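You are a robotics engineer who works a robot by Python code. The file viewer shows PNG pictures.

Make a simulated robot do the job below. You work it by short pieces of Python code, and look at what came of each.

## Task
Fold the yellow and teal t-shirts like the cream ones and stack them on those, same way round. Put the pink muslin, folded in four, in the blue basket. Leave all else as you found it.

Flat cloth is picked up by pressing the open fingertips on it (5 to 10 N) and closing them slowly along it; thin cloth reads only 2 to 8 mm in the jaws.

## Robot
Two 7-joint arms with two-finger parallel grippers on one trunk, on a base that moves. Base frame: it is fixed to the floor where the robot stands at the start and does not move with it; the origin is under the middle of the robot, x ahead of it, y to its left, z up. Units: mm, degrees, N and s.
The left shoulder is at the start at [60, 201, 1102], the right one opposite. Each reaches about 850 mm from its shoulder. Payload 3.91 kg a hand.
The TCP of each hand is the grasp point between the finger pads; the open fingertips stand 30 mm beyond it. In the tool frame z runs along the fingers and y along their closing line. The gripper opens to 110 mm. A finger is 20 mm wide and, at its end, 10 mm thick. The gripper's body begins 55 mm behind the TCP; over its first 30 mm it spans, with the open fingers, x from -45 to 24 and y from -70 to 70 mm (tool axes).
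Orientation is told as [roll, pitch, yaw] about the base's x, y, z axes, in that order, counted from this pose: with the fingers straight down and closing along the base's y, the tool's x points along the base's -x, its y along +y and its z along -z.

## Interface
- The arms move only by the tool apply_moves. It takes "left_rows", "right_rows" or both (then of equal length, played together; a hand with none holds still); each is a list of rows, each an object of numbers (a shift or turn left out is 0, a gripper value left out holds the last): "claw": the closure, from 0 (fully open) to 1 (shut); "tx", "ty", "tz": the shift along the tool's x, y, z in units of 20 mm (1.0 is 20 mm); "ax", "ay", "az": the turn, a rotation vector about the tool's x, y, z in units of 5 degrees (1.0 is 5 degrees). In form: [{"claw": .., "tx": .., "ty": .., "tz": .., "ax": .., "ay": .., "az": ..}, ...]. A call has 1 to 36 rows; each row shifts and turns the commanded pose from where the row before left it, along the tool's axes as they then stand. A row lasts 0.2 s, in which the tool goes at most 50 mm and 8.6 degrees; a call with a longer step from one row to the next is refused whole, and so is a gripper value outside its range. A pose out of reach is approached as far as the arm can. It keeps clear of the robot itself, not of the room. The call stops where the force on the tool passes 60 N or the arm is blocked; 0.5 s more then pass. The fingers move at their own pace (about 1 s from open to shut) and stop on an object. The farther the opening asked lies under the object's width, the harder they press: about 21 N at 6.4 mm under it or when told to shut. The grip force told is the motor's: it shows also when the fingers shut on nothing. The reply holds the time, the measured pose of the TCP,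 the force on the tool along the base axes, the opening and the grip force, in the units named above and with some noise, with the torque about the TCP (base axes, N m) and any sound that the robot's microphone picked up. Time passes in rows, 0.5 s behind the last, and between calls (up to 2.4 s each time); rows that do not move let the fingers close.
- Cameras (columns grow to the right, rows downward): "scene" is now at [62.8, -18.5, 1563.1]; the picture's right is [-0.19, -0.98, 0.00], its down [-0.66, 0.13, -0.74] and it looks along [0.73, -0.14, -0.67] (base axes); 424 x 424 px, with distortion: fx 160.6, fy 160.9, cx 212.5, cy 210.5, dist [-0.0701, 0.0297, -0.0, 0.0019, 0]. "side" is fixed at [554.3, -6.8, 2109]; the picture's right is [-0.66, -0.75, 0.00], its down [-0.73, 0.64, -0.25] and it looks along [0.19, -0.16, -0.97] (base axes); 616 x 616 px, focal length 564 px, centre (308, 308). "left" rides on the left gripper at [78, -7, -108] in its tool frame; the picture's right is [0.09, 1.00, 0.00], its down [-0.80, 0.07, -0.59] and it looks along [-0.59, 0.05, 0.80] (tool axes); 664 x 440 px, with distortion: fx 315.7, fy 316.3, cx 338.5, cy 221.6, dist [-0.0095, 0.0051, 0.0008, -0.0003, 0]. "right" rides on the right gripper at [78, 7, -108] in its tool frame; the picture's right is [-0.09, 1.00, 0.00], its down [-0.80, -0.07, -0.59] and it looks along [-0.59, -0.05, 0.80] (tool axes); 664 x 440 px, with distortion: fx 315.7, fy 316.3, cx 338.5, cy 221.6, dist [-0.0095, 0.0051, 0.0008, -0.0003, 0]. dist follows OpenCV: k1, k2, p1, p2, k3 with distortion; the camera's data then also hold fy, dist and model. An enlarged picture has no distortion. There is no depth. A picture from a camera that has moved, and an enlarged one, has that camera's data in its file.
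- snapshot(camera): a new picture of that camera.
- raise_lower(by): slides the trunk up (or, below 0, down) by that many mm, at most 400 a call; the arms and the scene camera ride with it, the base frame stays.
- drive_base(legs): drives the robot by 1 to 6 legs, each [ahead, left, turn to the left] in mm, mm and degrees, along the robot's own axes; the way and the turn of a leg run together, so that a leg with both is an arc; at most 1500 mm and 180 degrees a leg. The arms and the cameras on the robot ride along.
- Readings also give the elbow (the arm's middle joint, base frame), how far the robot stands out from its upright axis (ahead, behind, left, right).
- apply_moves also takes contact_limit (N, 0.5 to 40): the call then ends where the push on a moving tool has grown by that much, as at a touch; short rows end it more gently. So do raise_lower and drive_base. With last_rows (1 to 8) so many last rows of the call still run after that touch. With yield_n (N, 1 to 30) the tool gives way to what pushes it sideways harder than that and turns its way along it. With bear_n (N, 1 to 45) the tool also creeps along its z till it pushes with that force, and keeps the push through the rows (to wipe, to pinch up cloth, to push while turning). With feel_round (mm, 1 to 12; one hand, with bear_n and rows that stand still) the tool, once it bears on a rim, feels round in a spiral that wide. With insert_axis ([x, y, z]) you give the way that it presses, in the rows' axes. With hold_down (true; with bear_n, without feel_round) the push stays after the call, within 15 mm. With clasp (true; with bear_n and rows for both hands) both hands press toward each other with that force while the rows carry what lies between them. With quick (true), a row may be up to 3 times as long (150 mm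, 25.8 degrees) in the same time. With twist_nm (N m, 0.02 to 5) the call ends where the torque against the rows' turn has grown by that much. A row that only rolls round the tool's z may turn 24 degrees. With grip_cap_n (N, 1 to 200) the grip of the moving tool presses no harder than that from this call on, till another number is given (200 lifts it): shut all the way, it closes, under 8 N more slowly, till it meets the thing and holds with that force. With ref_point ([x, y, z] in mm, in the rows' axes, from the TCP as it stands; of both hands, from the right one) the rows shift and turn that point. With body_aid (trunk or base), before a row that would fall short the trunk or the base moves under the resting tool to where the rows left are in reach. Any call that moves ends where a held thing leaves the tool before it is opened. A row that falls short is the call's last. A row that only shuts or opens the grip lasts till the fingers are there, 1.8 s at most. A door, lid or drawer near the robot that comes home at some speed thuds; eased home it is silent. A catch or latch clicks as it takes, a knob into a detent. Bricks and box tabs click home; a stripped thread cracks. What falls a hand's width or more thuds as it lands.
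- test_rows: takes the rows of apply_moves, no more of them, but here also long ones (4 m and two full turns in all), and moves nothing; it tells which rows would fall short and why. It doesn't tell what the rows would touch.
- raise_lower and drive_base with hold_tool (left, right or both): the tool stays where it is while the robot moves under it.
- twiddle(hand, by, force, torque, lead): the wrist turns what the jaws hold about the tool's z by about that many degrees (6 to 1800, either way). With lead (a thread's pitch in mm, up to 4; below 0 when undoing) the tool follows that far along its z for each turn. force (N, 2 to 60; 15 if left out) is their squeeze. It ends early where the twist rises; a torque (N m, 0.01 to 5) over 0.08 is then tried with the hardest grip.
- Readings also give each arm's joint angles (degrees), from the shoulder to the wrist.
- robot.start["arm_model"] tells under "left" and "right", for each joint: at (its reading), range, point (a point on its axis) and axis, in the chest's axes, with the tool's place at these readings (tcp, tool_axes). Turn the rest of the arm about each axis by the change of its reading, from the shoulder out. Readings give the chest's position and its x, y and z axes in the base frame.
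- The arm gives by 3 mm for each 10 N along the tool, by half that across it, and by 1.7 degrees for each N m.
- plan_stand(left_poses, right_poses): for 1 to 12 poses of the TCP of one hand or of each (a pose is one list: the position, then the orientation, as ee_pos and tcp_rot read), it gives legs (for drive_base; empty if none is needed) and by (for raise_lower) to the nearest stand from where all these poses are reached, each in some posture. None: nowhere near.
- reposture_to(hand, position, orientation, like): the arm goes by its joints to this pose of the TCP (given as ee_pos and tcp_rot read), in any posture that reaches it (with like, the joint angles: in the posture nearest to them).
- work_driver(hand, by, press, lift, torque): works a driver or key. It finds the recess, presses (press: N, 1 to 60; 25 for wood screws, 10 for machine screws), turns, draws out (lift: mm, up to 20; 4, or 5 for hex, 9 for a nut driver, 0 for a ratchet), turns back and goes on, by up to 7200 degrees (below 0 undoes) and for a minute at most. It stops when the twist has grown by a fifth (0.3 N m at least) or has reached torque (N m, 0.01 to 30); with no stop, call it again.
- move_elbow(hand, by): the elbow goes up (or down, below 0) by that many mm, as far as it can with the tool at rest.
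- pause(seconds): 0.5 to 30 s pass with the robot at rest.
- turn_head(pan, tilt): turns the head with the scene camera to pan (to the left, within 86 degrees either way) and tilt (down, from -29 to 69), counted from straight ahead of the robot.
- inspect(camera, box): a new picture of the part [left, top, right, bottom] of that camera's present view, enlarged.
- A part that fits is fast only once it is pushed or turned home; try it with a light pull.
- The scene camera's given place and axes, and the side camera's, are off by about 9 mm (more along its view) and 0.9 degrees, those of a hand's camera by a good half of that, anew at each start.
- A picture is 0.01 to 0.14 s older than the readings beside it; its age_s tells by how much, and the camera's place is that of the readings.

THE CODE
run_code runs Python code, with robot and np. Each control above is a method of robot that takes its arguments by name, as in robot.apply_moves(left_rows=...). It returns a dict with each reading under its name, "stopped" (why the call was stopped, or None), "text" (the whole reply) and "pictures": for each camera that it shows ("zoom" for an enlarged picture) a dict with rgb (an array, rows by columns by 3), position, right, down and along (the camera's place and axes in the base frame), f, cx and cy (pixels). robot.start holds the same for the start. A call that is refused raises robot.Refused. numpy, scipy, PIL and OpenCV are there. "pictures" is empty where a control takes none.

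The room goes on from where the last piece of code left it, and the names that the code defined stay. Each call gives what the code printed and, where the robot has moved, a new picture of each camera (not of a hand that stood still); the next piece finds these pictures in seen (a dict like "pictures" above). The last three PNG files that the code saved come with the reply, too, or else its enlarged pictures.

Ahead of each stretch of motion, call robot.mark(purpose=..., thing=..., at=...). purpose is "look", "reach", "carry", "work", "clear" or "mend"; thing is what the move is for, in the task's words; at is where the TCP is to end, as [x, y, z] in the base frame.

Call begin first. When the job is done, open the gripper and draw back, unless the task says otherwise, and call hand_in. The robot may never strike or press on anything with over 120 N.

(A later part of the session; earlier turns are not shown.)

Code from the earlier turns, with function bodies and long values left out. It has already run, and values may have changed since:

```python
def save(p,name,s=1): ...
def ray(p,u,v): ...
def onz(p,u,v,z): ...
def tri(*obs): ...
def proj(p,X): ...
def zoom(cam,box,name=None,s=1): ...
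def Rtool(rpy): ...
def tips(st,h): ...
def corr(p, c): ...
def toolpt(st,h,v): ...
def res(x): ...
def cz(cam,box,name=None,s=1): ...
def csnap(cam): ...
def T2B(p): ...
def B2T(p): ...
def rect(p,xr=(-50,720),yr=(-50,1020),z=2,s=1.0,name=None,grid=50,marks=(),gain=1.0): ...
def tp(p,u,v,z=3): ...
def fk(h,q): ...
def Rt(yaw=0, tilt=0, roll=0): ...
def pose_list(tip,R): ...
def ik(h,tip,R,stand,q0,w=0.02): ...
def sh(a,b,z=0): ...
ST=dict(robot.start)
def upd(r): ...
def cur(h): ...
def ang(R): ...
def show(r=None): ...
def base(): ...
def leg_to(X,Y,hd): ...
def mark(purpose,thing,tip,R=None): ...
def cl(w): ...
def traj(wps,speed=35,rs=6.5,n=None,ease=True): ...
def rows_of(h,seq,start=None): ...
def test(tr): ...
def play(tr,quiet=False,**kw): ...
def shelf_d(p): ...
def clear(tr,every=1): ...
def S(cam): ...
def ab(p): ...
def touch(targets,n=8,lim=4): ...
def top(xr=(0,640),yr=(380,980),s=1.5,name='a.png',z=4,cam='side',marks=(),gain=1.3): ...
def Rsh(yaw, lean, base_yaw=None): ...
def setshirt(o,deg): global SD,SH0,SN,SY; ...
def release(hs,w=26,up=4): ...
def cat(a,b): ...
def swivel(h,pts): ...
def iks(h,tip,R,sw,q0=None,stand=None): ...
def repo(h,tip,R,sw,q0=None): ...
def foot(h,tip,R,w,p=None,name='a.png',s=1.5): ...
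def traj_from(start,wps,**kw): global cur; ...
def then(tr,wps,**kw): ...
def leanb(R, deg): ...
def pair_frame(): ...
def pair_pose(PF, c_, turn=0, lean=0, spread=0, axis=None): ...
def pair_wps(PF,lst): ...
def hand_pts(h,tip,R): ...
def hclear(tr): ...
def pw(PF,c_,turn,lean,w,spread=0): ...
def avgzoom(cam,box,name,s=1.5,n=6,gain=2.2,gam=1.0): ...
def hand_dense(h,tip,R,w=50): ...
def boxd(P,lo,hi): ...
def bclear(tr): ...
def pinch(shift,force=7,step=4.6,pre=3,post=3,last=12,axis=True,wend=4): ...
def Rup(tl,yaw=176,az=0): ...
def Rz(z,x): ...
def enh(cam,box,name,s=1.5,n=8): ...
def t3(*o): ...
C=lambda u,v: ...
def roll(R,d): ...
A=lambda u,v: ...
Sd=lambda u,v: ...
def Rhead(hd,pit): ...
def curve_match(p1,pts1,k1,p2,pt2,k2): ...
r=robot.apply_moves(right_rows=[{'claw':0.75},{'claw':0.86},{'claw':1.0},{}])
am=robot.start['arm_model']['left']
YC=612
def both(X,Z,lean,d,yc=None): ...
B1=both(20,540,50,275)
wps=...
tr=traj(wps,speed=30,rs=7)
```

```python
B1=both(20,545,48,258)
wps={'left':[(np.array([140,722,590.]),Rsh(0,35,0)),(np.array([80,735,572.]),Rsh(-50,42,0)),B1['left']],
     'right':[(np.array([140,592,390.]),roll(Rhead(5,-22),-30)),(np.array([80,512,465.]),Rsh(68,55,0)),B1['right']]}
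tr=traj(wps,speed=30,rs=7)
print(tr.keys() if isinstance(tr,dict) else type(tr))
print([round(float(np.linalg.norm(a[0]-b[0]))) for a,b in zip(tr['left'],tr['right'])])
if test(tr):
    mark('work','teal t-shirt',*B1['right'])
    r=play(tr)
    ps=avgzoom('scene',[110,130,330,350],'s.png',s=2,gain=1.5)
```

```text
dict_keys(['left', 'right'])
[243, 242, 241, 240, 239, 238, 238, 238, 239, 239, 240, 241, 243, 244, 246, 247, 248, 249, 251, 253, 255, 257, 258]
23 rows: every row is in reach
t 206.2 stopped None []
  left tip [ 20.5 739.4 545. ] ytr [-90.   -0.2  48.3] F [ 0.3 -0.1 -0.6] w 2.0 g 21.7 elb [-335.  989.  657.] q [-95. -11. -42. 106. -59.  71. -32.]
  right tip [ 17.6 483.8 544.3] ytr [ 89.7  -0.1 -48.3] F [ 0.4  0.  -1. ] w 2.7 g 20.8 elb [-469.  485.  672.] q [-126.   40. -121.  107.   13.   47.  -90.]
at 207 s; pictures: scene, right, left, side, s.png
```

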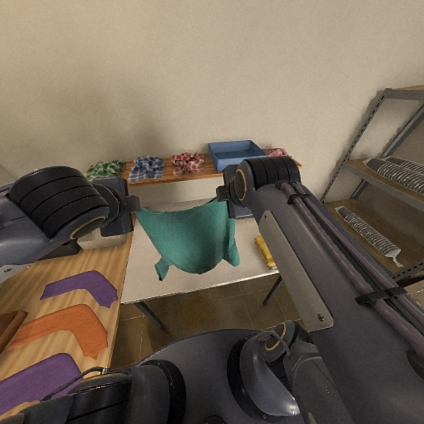

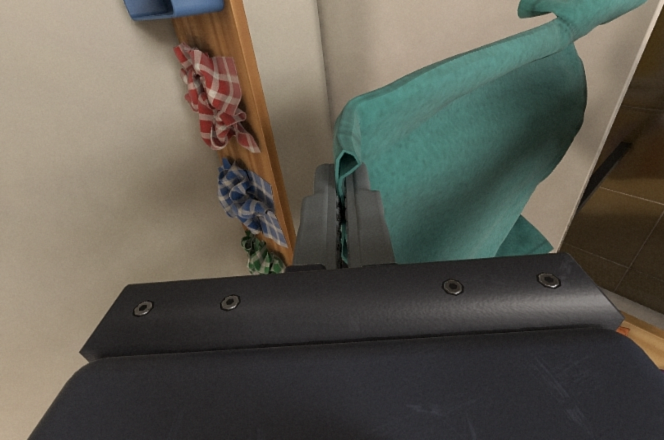

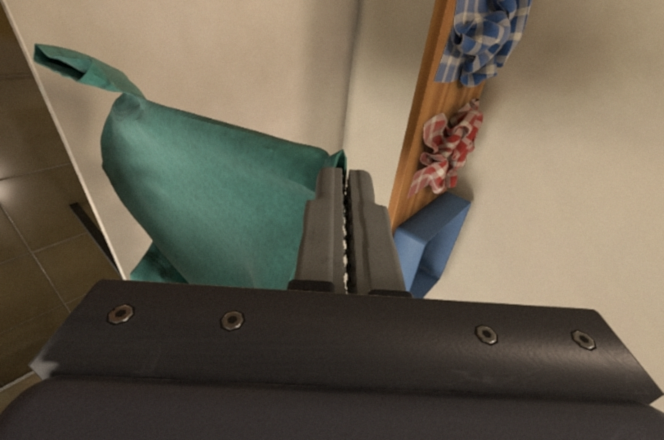

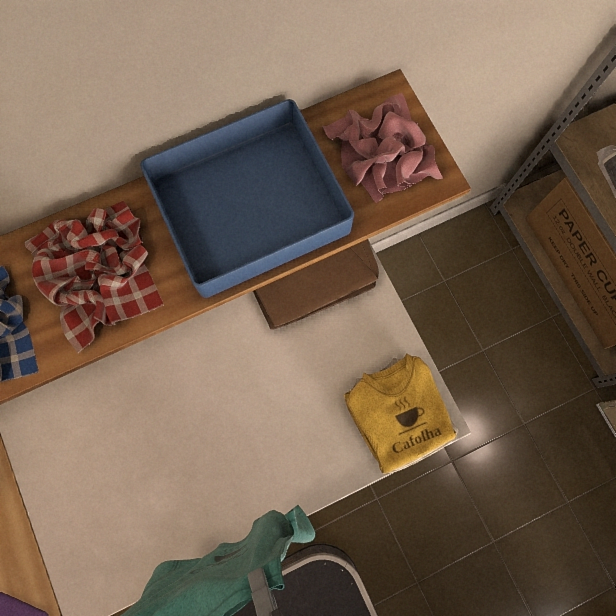

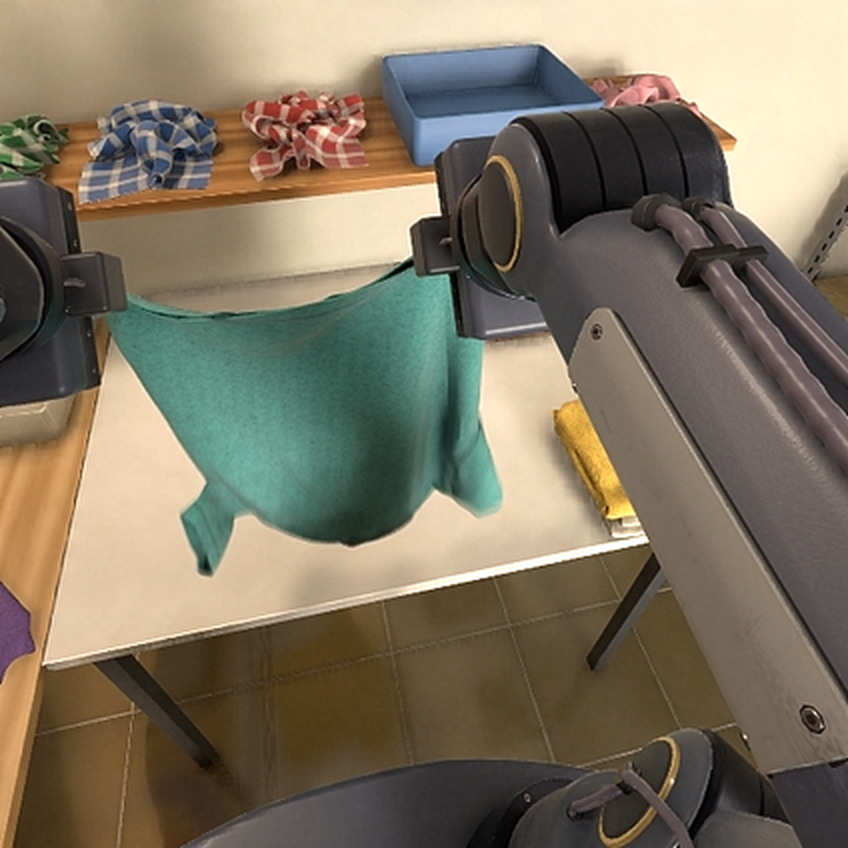

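```python
ps=avgzoom('scene',[130,180,250,300],'s.png',s=2,gain=1.6)
pd=avgzoom('side',[130,440,330,616],'d.png',s=1.4,gain=1.6)
def W2(lst):
    w={'left':[],'right':[]}
    for a in lst:
        B=both(*a)
        for h in w: w[h].append(B[h])
    return w
tr=traj(W2([(-15,430,42,274),(-30,250,28,280),(-25,90,15,282)]),speed=35,rs=7)
print(test(tr))
tr2=then(tr,W2([(60,45,10,282),(255,40,8,282)]),speed=30)
print(len(tr2['left']),test(tr2))
```

```text
16 rows: every row is in reach
True
28 rows: every row is in reach
28 True
at 209 s; pictures: scene, side, s.png, d.png
```

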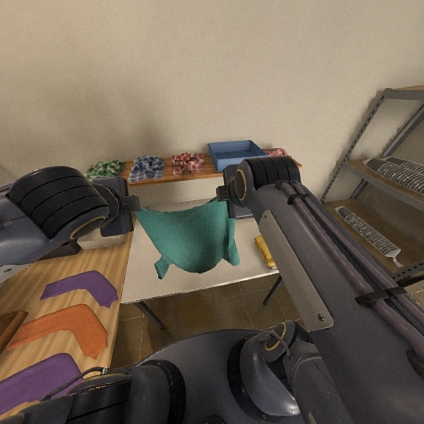

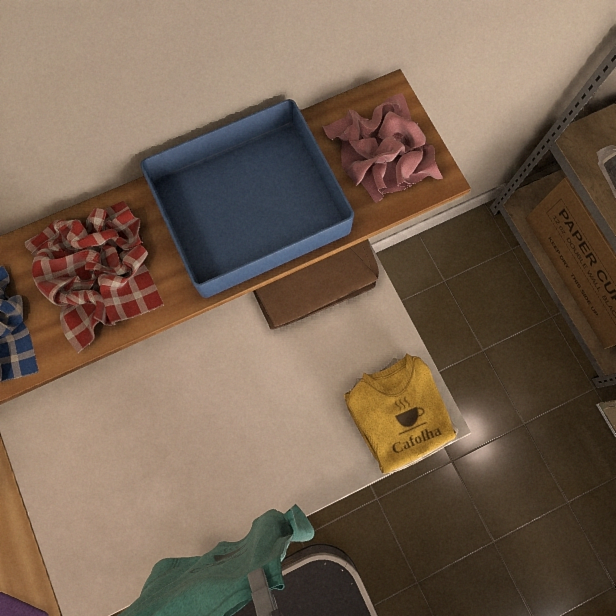

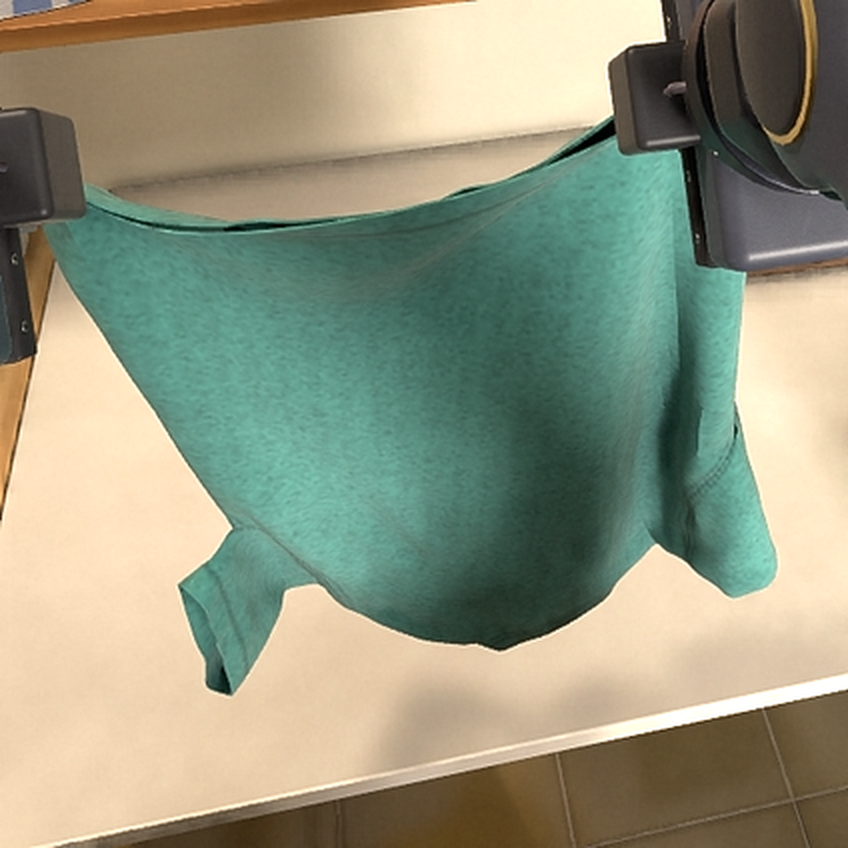

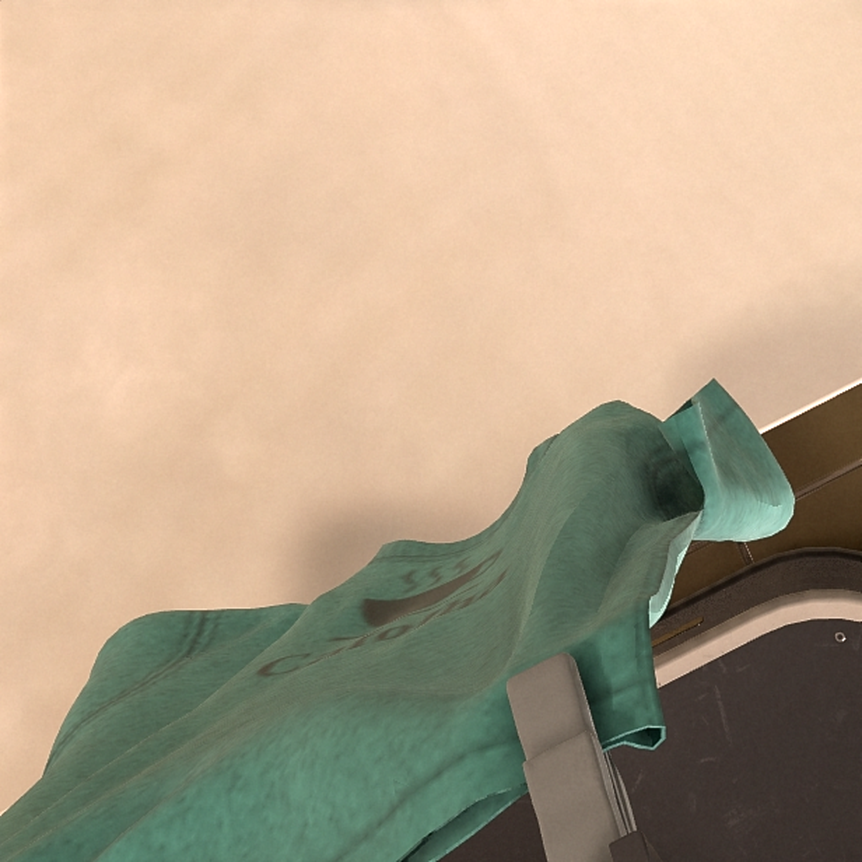

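```python
tr=traj(W2([(-55,490,46,264),(-65,380,36,268),(-45,230,24,270),(-25,110,14,270)]),speed=32,rs=7)
if test(tr):
    mark('work','teal t-shirt',*both(-25,110,14,270)['right'])
    r=play(tr)
    ps=avgzoom('scene',[110,180,330,400],'s.png',s=2,gain=1.5)
```

```text
17 rows: every row is in reach
t 213.3 stopped None []
  left tip [-25.1 746.5 110.2] ytr [-90.    0.3  14. ] F [ 0.1 -0.3 -0.2] w 2.0 g 21.5 elb [-157.  745.  642.] q [-41.  46. -33. 132. -40.  -1. -35.]
  right tip [-25.  476.8 109.5] ytr [ 90.   -0.  -13.8] F [ 0.   0.2 -0.6] w 2.7 g 20.3 elb [-154.  475.  642.] q [ -39.   46.  -32.  131.   39.   -1. -114.]
at 214 s; pictures: scene, right, left, side, s.png
```

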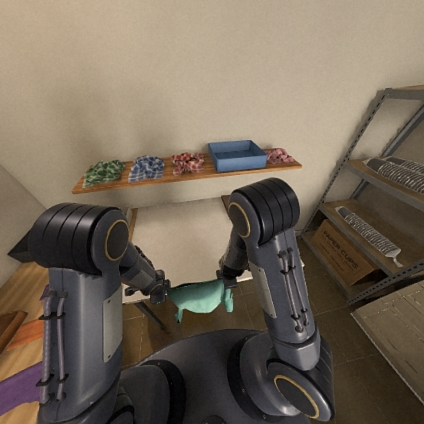

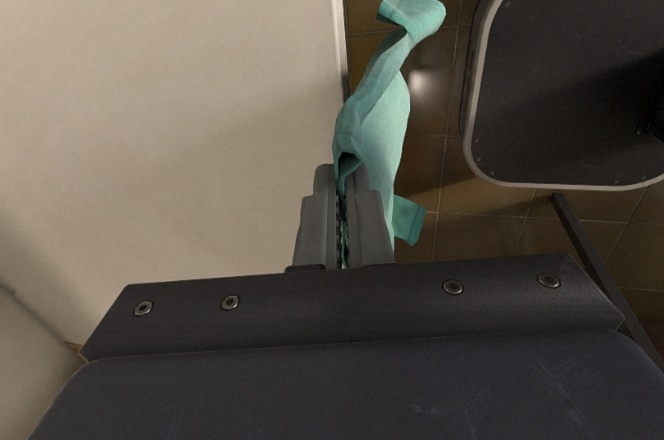

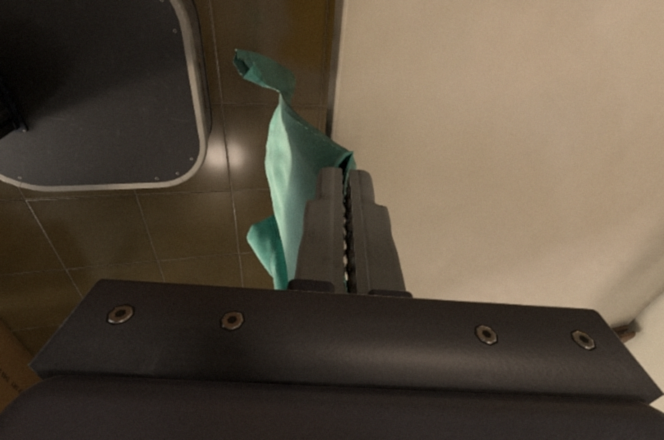

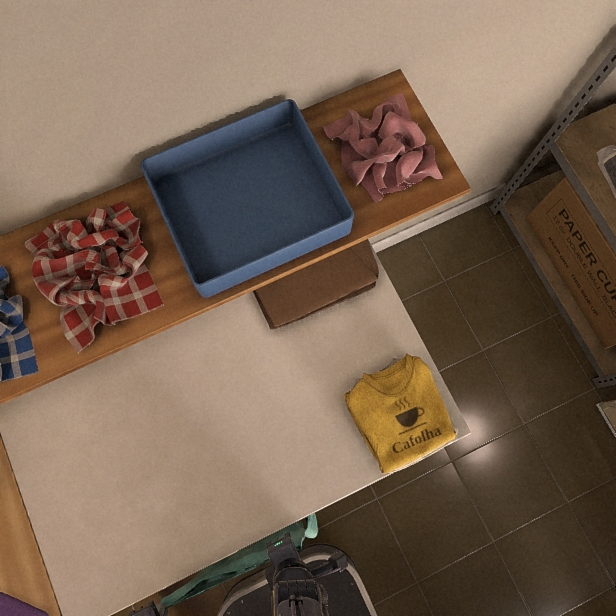

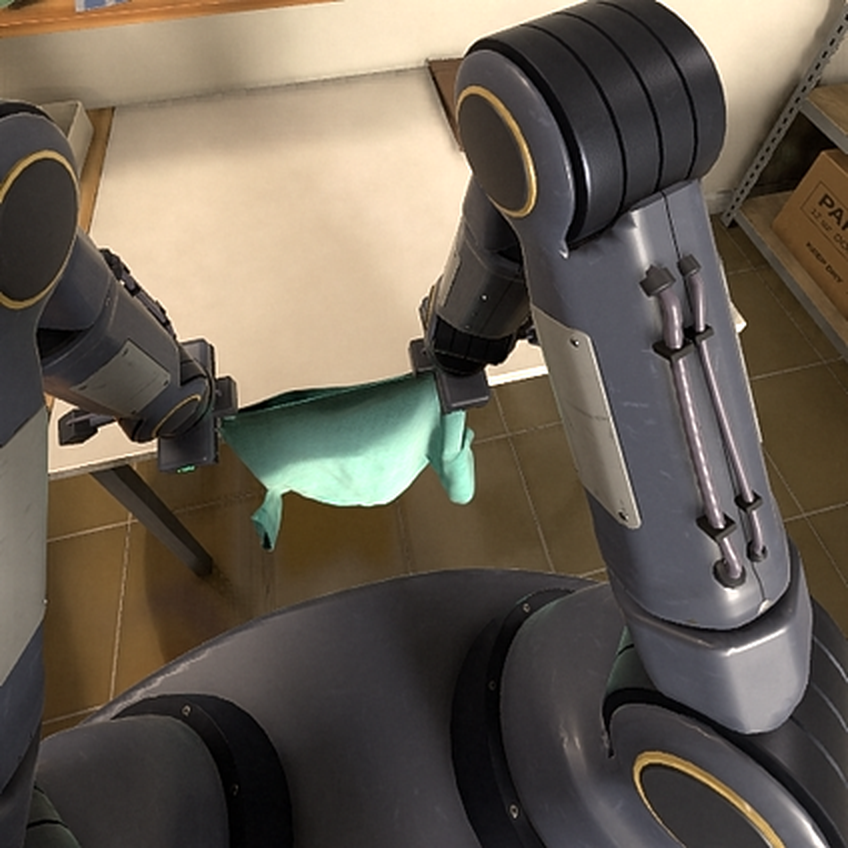

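```python
tr=traj(W2([(10,62,14,272),(90,38,14,273),(262,32,14,273)]),speed=26,rs=7)
if test(tr):
    mark('work','teal t-shirt',*both(262,32,14,273)['right'])
    r=play(tr)
    print(ST['stands out'])
    ps=avgzoom('scene',[110,180,330,400],'s.png',s=2,gain=1.5)
```

```text
15 rows: every row is in reach
t 217.9 stopped None []
  left tip [261.4 749.1  31.4] ytr [-89.9  -0.2  14. ] F [-0.2 -0.3 -0.4] w 2.0 g 21.0 elb [-18. 838. 464.] q [ -2.  73.   2.  62. -38.  37. -61.]
  right tip [262.6 476.5  32.8] ytr [ 90.   -0.1 -14.1] F [-0.   0.5 -0.2] w 2.7 g 20.8 elb [-35. 519. 461.] q [ -23.   81.  -44.   62.   36.   36. -103.]
[700.0, 290.0, 290.0, 290.0]
at 218 s; pictures: scene, right, left, side, s.png
```

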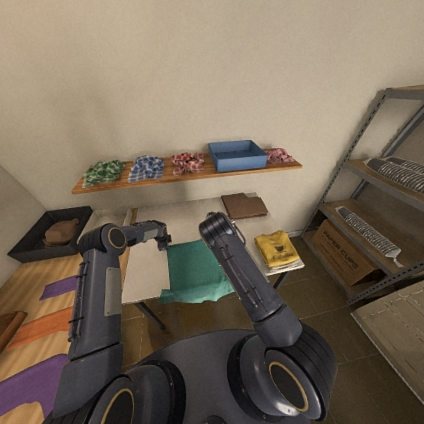

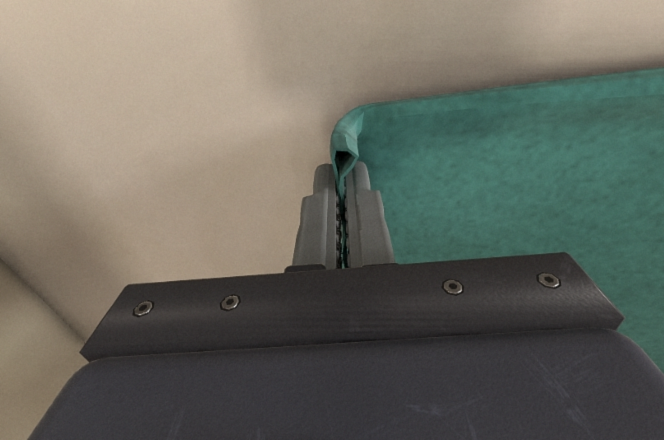

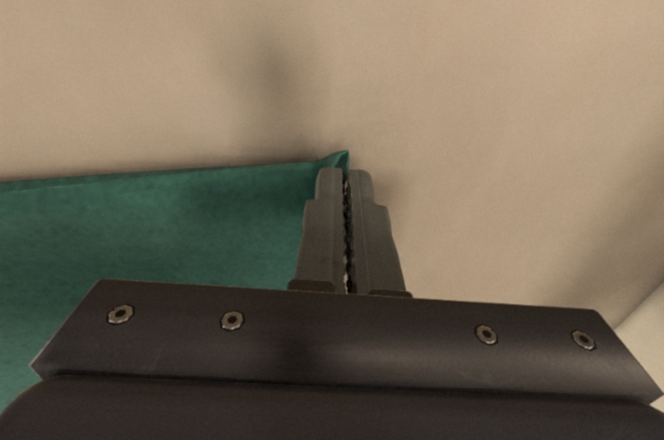

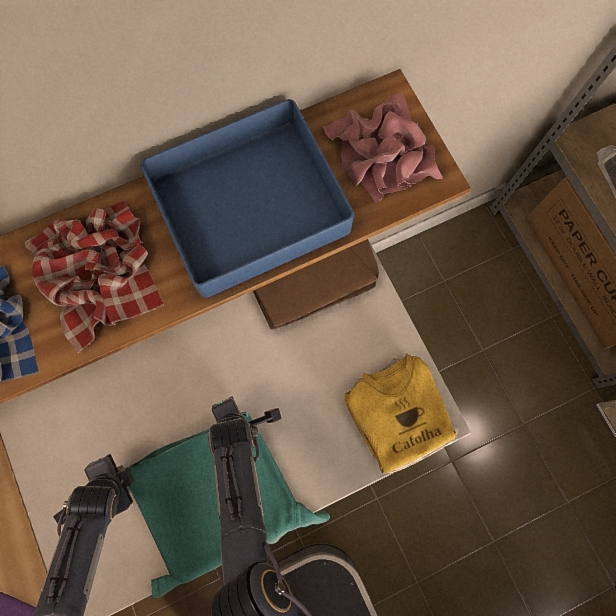

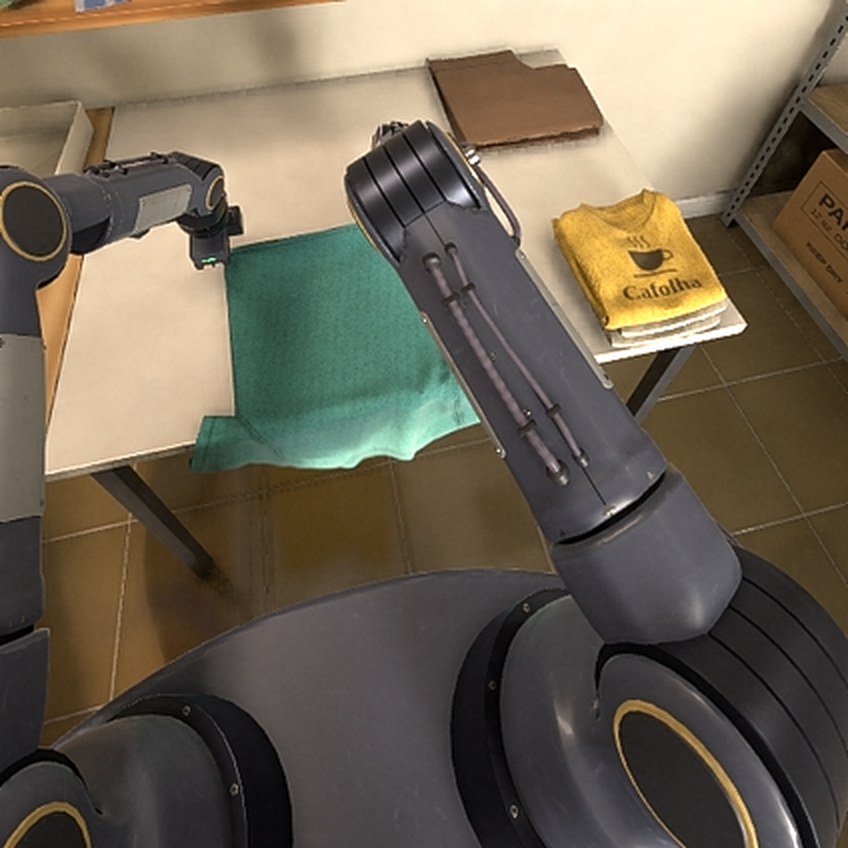

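```python
top(xr=(-100,400),yr=(300,950),s=1.6,name='a.png')
top(xr=(-100,400),yr=(300,950),s=1.6,name='b.png',cam='scene')
print(clear(tr))
```

```text
left wrist-shelf 235 forearm-shelf 235 ik err 0.1 q end [ 10.  77.  26.  60. -67.  48. -51.] elbow [-19. 895. 421.] wrist [205. 748. 260.]
right wrist-shelf 235 forearm-shelf 235 ik err 0.0 q end [-20.  80. -38.  60.  26.  35. -98.] elbow [-30. 500. 463.] wrist [205. 475. 260.]
wrist-wrist 271 elbows 398
None
at 219 s; pictures: a.png, b.png
```

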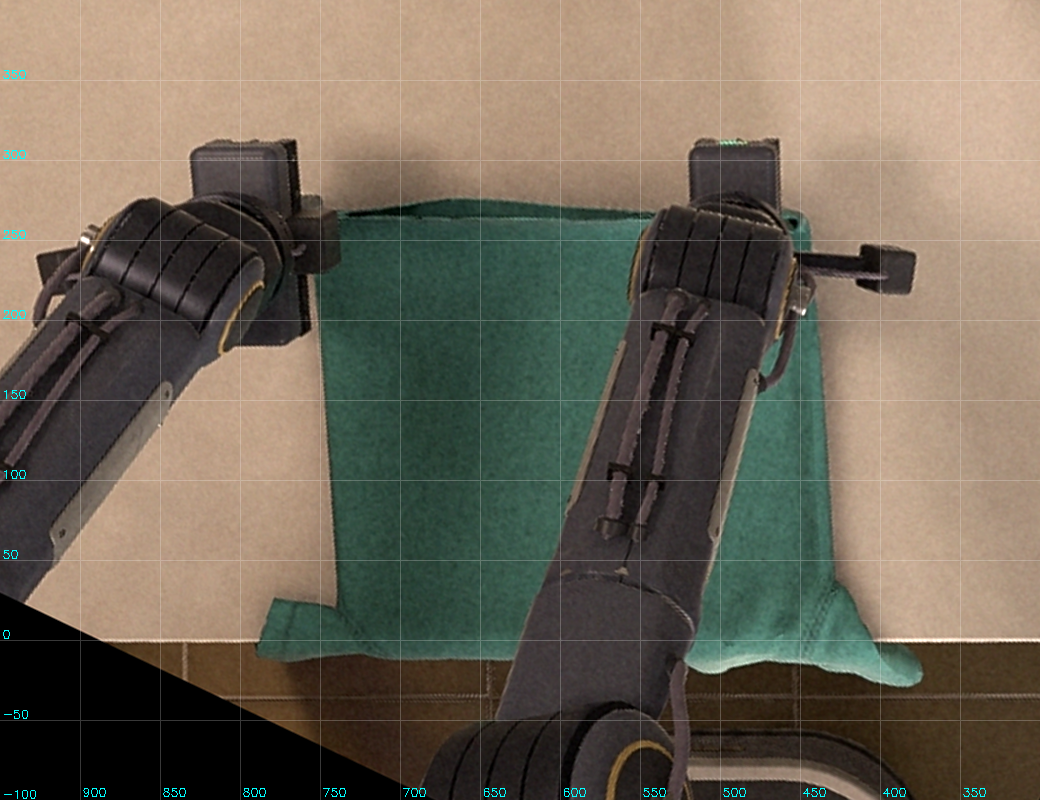

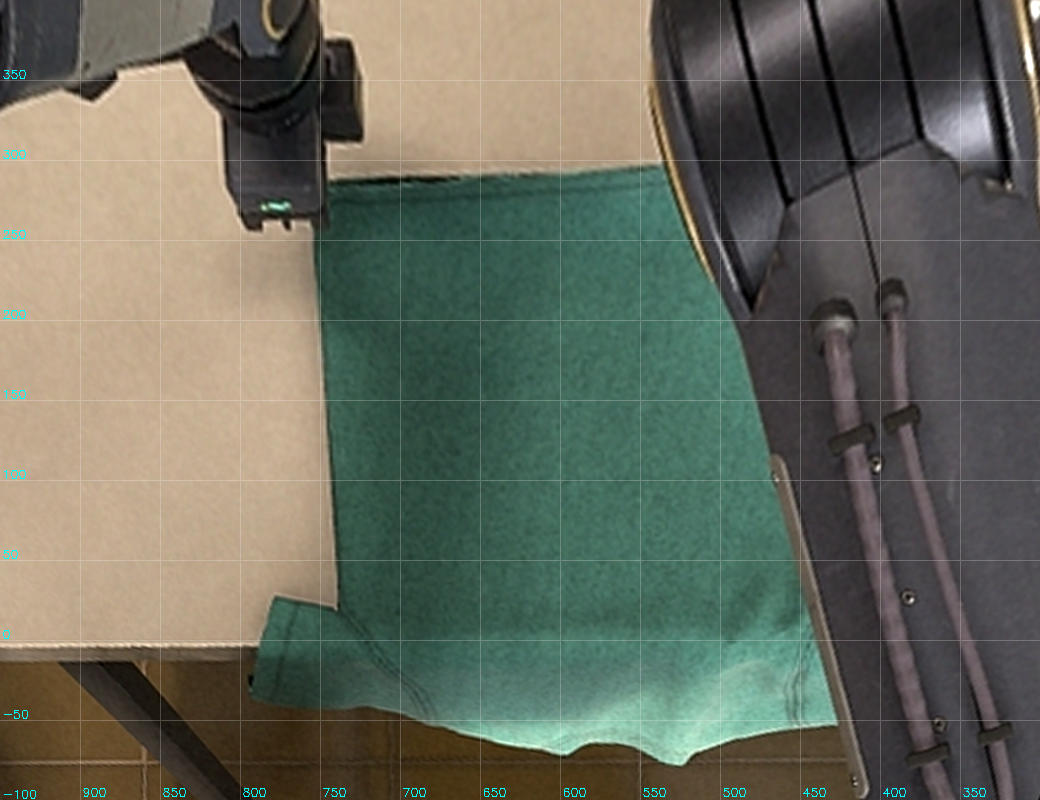

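```python
b=base()
mark('work','teal t-shirt',*both(424,32,14,273)['right'])
r=robot.drive_base(legs=[leg_to(b[0]+162,b[1],0)]); upd(r); show(r); print(base())
top(xr=(-100,500),yr=(300,950),s=1.6,name='a.png')
top(xr=(-100,500),yr=(300,950),s=1.6,name='b.png',cam='scene')
```

```text
t 220.7 stopped None []
  left tip [422.5 748.6  31.5] ytr [-90.   -0.2  13.9] F [ 0.4 -0.1 -0.2] w 2.0 g 20.4 elb [142. 838. 463.] q [ -2.  73.   2.  62. -38.  37. -61.]
  right tip [422.8 476.5  32.5] ytr [ 90.   -0.1 -14.1] F [0.1 0.1 0.1] w 2.7 g 21.2 elb [125. 518. 461.] q [ -23.   81.  -44.   62.   36.   36. -103.]
[-241.77699069  612.31979943    0.          368.1       ]
at 221 s; pictures: scene, right, left, side, a.png, b.png
```

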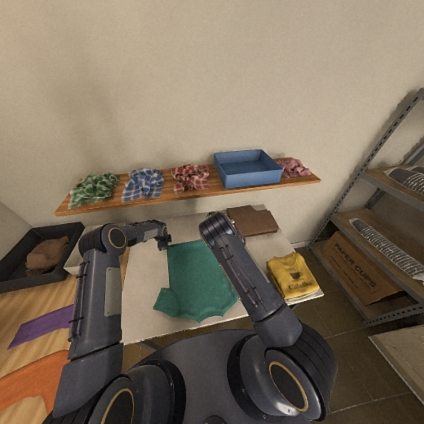

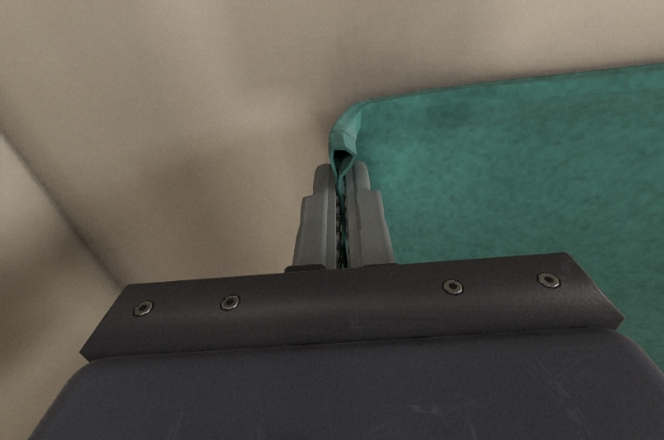

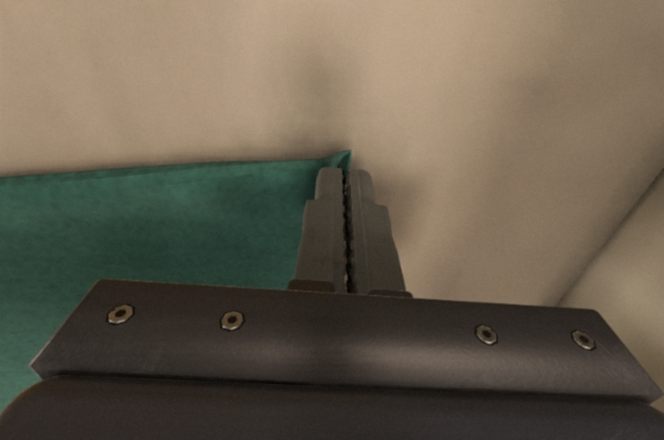

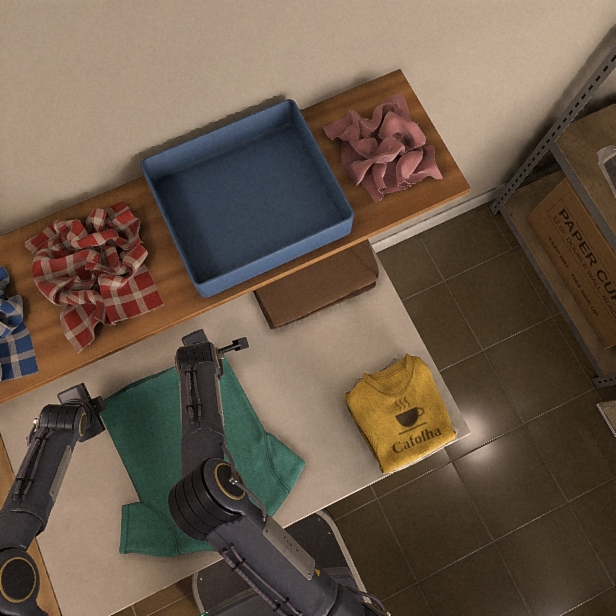

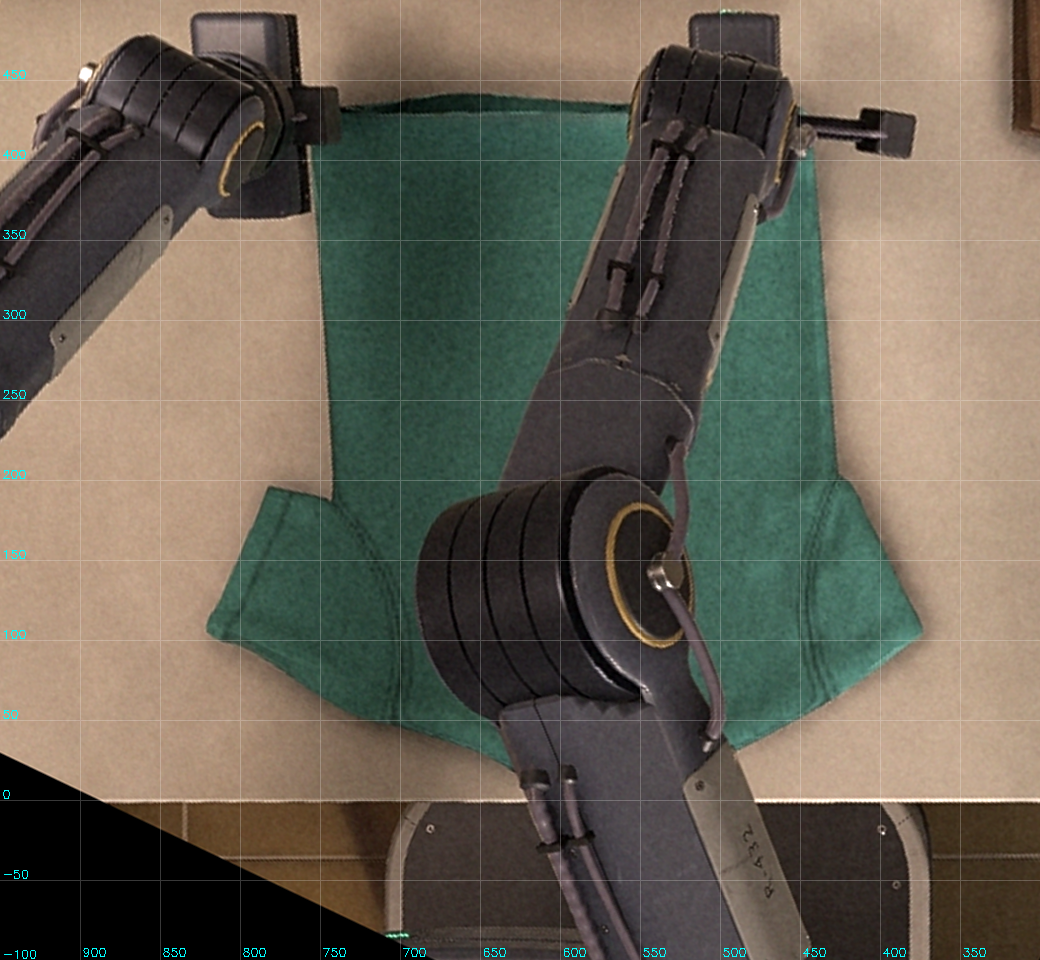

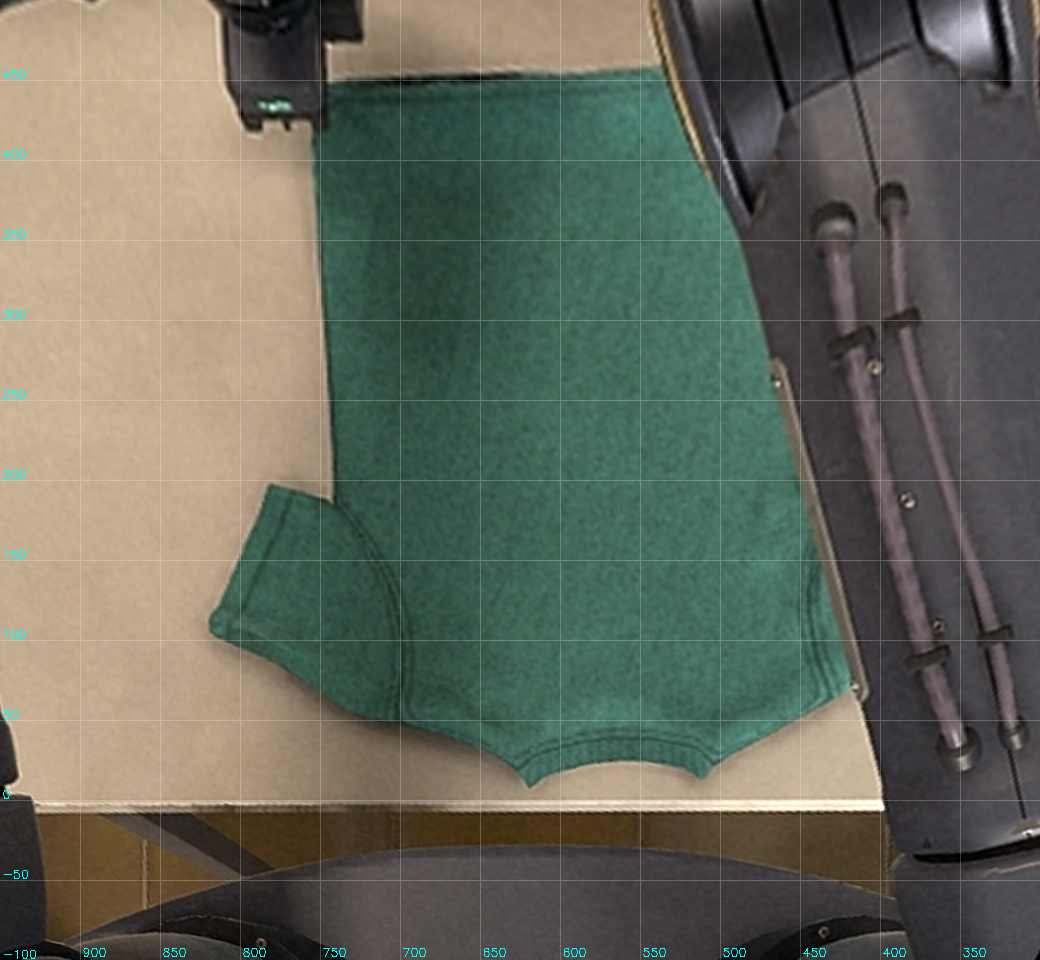

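```python
setshirt(np.array([442.,601.]),184.2)
print(sh(0,0),sh(100,0),sh(0,100))
for n,p in dict(Lpit=(187,742),Rpit=(201,428),Lc1=(196,782),Lc2=(104,820),Lsh=(48,703),Rsh_=(60,436),Ln=(8,620),Rn=(13,510),Rc=(105,373),Lside=(400,756),Rside=(400,441),Ltip=(422.5,748.6),Rtip=(422.8,476.5)).items(): print(n,np.round(ab(np.array([*p,0.])),0))
Rp=Rt(-10,0,0); C=np.array([120,789,0.])
tr=traj({'right':[(np.array([431,476.5,14.]),Rsh(90,10,0))]},speed=10)
tr1=then(tr,{'right':[(np.array([433,476.5,16.]),Rsh(90,10,0),24)]},speed=10)
tr2=then(tr1,{'right':[(np.array([441,478,45.]),Rsh(85,14,0),30),(np.array([320,560,85.]),Rsh(55,12,0),36),(np.array([170,720,80.]),Rsh(5,4,0),36),(C+[0,0,24],Rp,36)]},speed=38)
print(len(tr['right']),len(tr1['right']),len(tr2['right']),test(tr2)); clear(tr2)
```

```text
[442. 601.   0.] [434.67618029 700.73144772   0.        ] [342.26855228 593.67618029   0.        ]
Lpit [159. 244.]
Rpit [-155.  253.]
Lc1 [198. 232.]
Lc2 [243. 321.]
Lsh [131. 386.]
Rsh_ [-137.  393.]
Ln [ 51. 431.]
Rn [-59. 434.]
Rc [-203.  353.]
Lside [158.  30.]
Rside [-156.   54.]
Ltip [149.   9.]
Rtip [-123.   28.]
27 rows: every row is in reach
5 8 27 True
right wrist-shelf 85 forearm-shelf 85 ik err 0.0 q end [-79.  96. -50.  80.  63.  52.  23.] elbow [-119.  733.  451.] wrist [120. 789. 259.]
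at 221 s; pictures: scene, side
```

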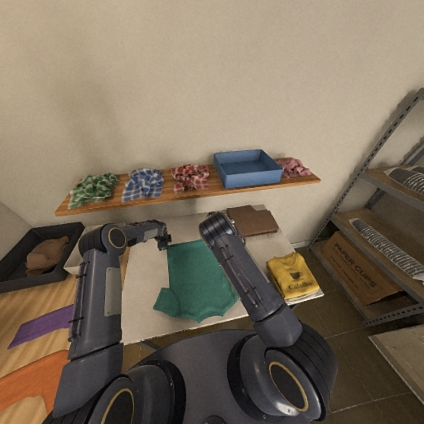

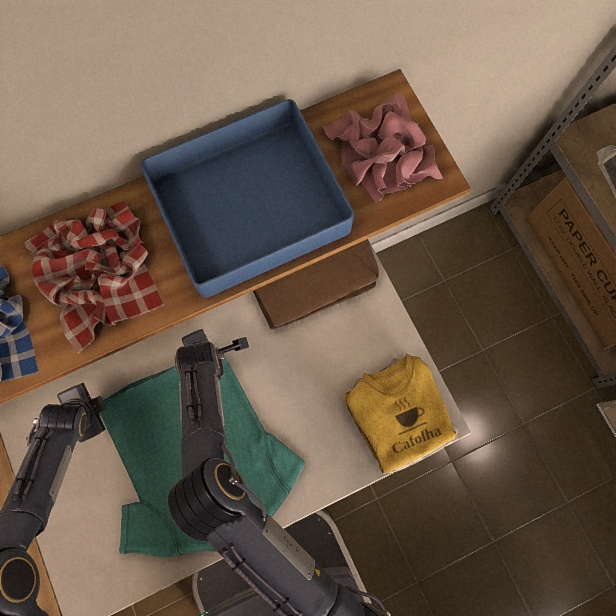

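```python
SB=lambda a,b,z=0: sh(b,a,z)
AB=lambda p: ab(np.array([p[0],p[1],0.]))[::-1]
mark('clear','teal t-shirt',np.array([441,478,40.]),Rsh(85,14,0))
tr=traj({'right':[(np.array([431,476.5,14.]),Rsh(90,12,0))]},speed=10)
tr1=then(tr,{'right':[(np.array([433,476.5,16.]),Rsh(90,12,0),24)]},speed=10)
tr1=then(tr1,{'right':[(np.array([443,478,42.]),Rsh(88,18,0),30)]},speed=12)
clear(tr1)
r=play(tr1)
mark('reach','teal t-shirt',C+[0,0,7],Rp)
tr2=traj({'right':[(np.array([330,550,80.]),Rsh(58,16,0),36),(np.array([175,715,75.]),Rsh(5,4,0),36),(C+[0,0,24],Rp,36)]},speed=38)
clear(tr2)
if test(tr2):
    r=play(tr2)
    foot('right',C+[0,0,7],Rp,36,name='f.png')
    top(xr=(-50,500),yr=(300,950),s=1.6,name='a.png')
```

```text
right wrist-shelf 106 forearm-shelf 104 ik err 0.0 q end [ -23.   82.  -45.   59.   37.   35. -101.] elbow [126. 517. 455.] wrist [370. 478. 266.]
t 224.2 stopped None []
  left tip [422.2 748.6  31.8] ytr [-90.   -0.2  13.9] F [ 0.2  0.1 -0.4] w 2.0 g 20.9 elb [142. 837. 464.] q [ -2.  73.   2.  62. -38.  37. -61.]
  right tip [443.1 477.9  42.2] ytr [ 88.1   0.5 -17.8] F [ 0.5  0.  -0.4] w 29.6 g 0.1 elb [126. 516. 461.] q [ -23.   81.  -44.   60.   36.   34. -101.]
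right wrist-shelf 106 forearm-shelf 106 ik err 0.0 q end [-79.  95. -50.  80.  63.  52.  23.] elbow [-119.  733.  451.] wrist [120. 789. 259.]
18 rows: every row is in reach
t 229.9 stopped None []
  left tip [422.  749.1  31.7] ytr [-90.   -0.1  13.9] F [-0.  -0.2 -0.3] w 2.0 g 20.9 elb [143. 837. 463.] q [ -2.  73.   2.  62. -38.  37. -61.]
  right tip [120.3 788.8  23. ] ytr [-10.1   0.1   0.1] F [ 0.1  0.2 -0.4] w 35.9 g 0.1 elb [-59. 697. 500.] q [-69.  85. -32.  82.  36.  39.  37.]
at 230 s; pictures: scene, right, side, f.png, a.png
```

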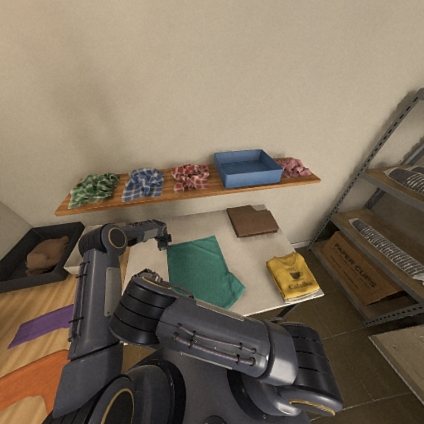

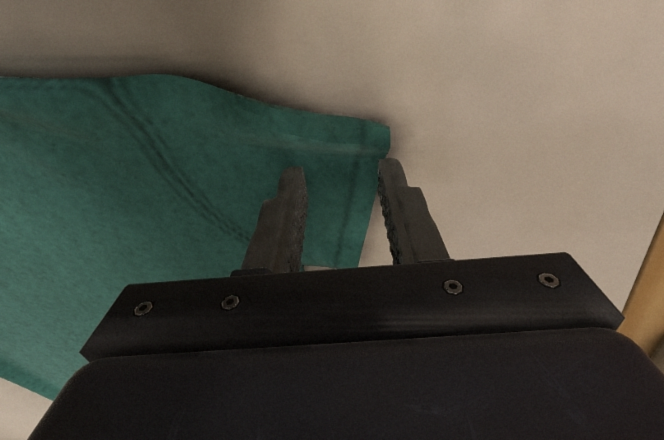

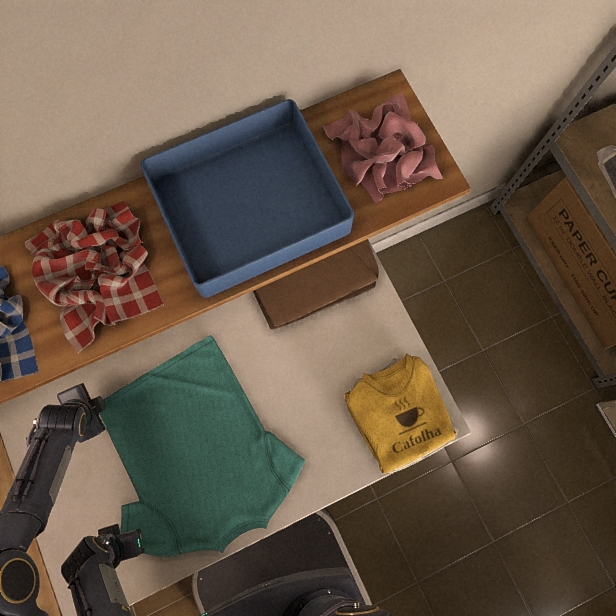

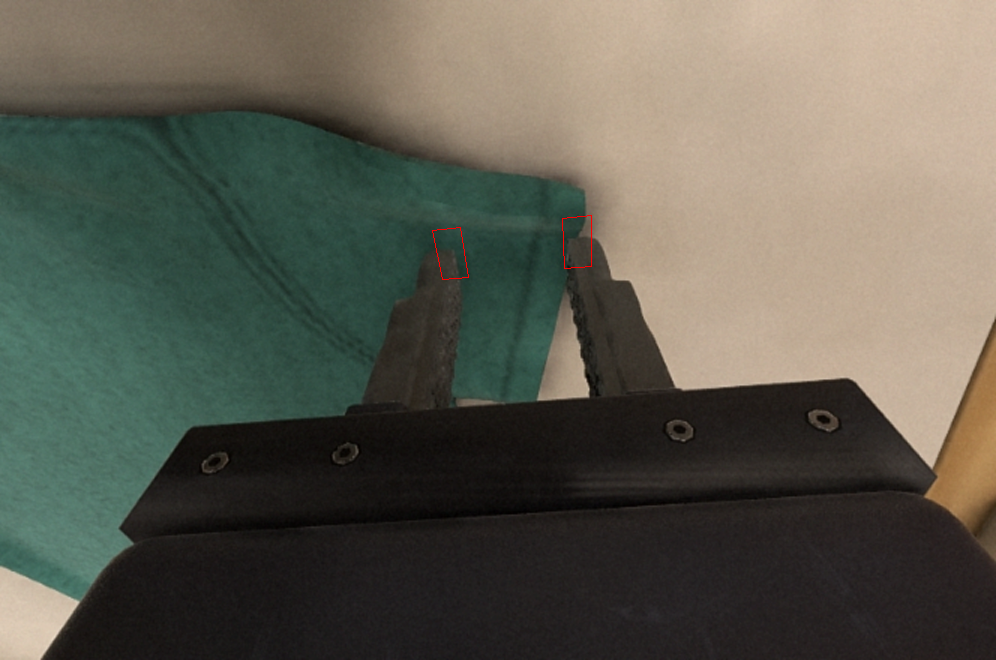

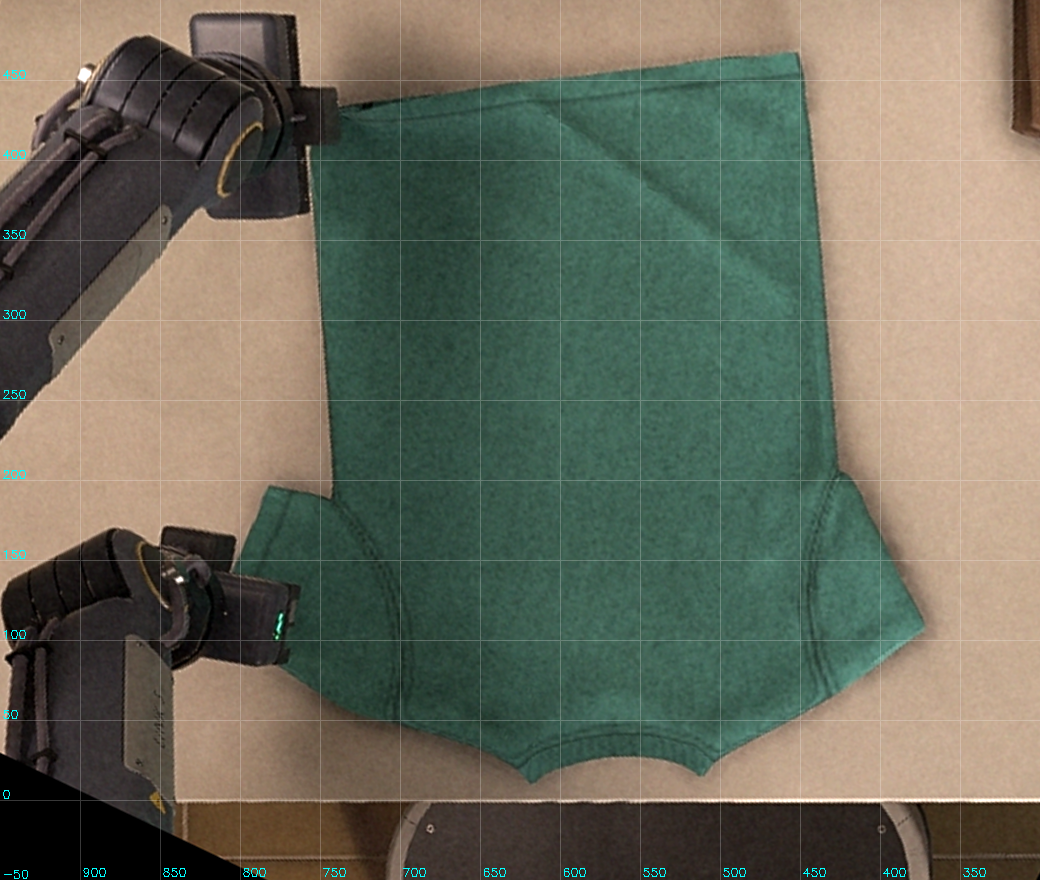

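```python
setshirt(np.array([451.,605.]),185.3)
C=np.array([120.5,785,0.])
mark('reach','teal t-shirt',C+[0,0,6],Rp)
r=touch({'right':(C+[0,0,2],Rp)},n=6,lim=4)
r=pinch({'right':-1},force=7)
print(cur('right')[0],AB(cur('right')[0]),AB(cur('left')[0]))
pr=avgzoom('right',[220,60,460,280],'r.png',s=1.6,gain=2)
```

```text
t 231.8 stopped stopped in row 6 (right hand): the force on the tool changed by as much as was asked; the commanded pose now lies on the row's line, as far along as the tool got []
  left tip [422.  749.2  31.7] ytr [-90.   -0.1  13.9] F [ 0.1 -0.1 -0.3] w 2.0 g 21.0 elb [143. 837. 462.] q [ -2.  73.   2.  62. -38.  37. -61.]
  right tip [120.3 785.8   7.3] ytr [-10.1   0.1   0.1] F [0.5 0.  1. ] w 35.9 g 0.1 elb [-52. 698. 491.] q [-68.  87. -31.  81.  36.  37.  37.]
t 234.8 stopped None []
  left tip [422.  749.1  31.8] ytr [-90.   -0.2  13.9] F [ 0.3 -0.2 -0.2] w 2.0 g 21.4 elb [143. 837. 462.] q [ -2.  73.   2.  62. -38.  37. -61.]
  right tip [118.4 770.2   6.6] ytr [-10.1   0.2   0.2] F [1.  1.6 6.2] w 3.9 g 8.1 elb [-48. 693. 498.] q [-67.  86. -30.  85.  36.  35.  35.]
[118.37932224 770.18654923   6.60036554] [315.9 195.2] [ 15.6 146.2]
at 235 s; pictures: scene, right, side, r.png
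```

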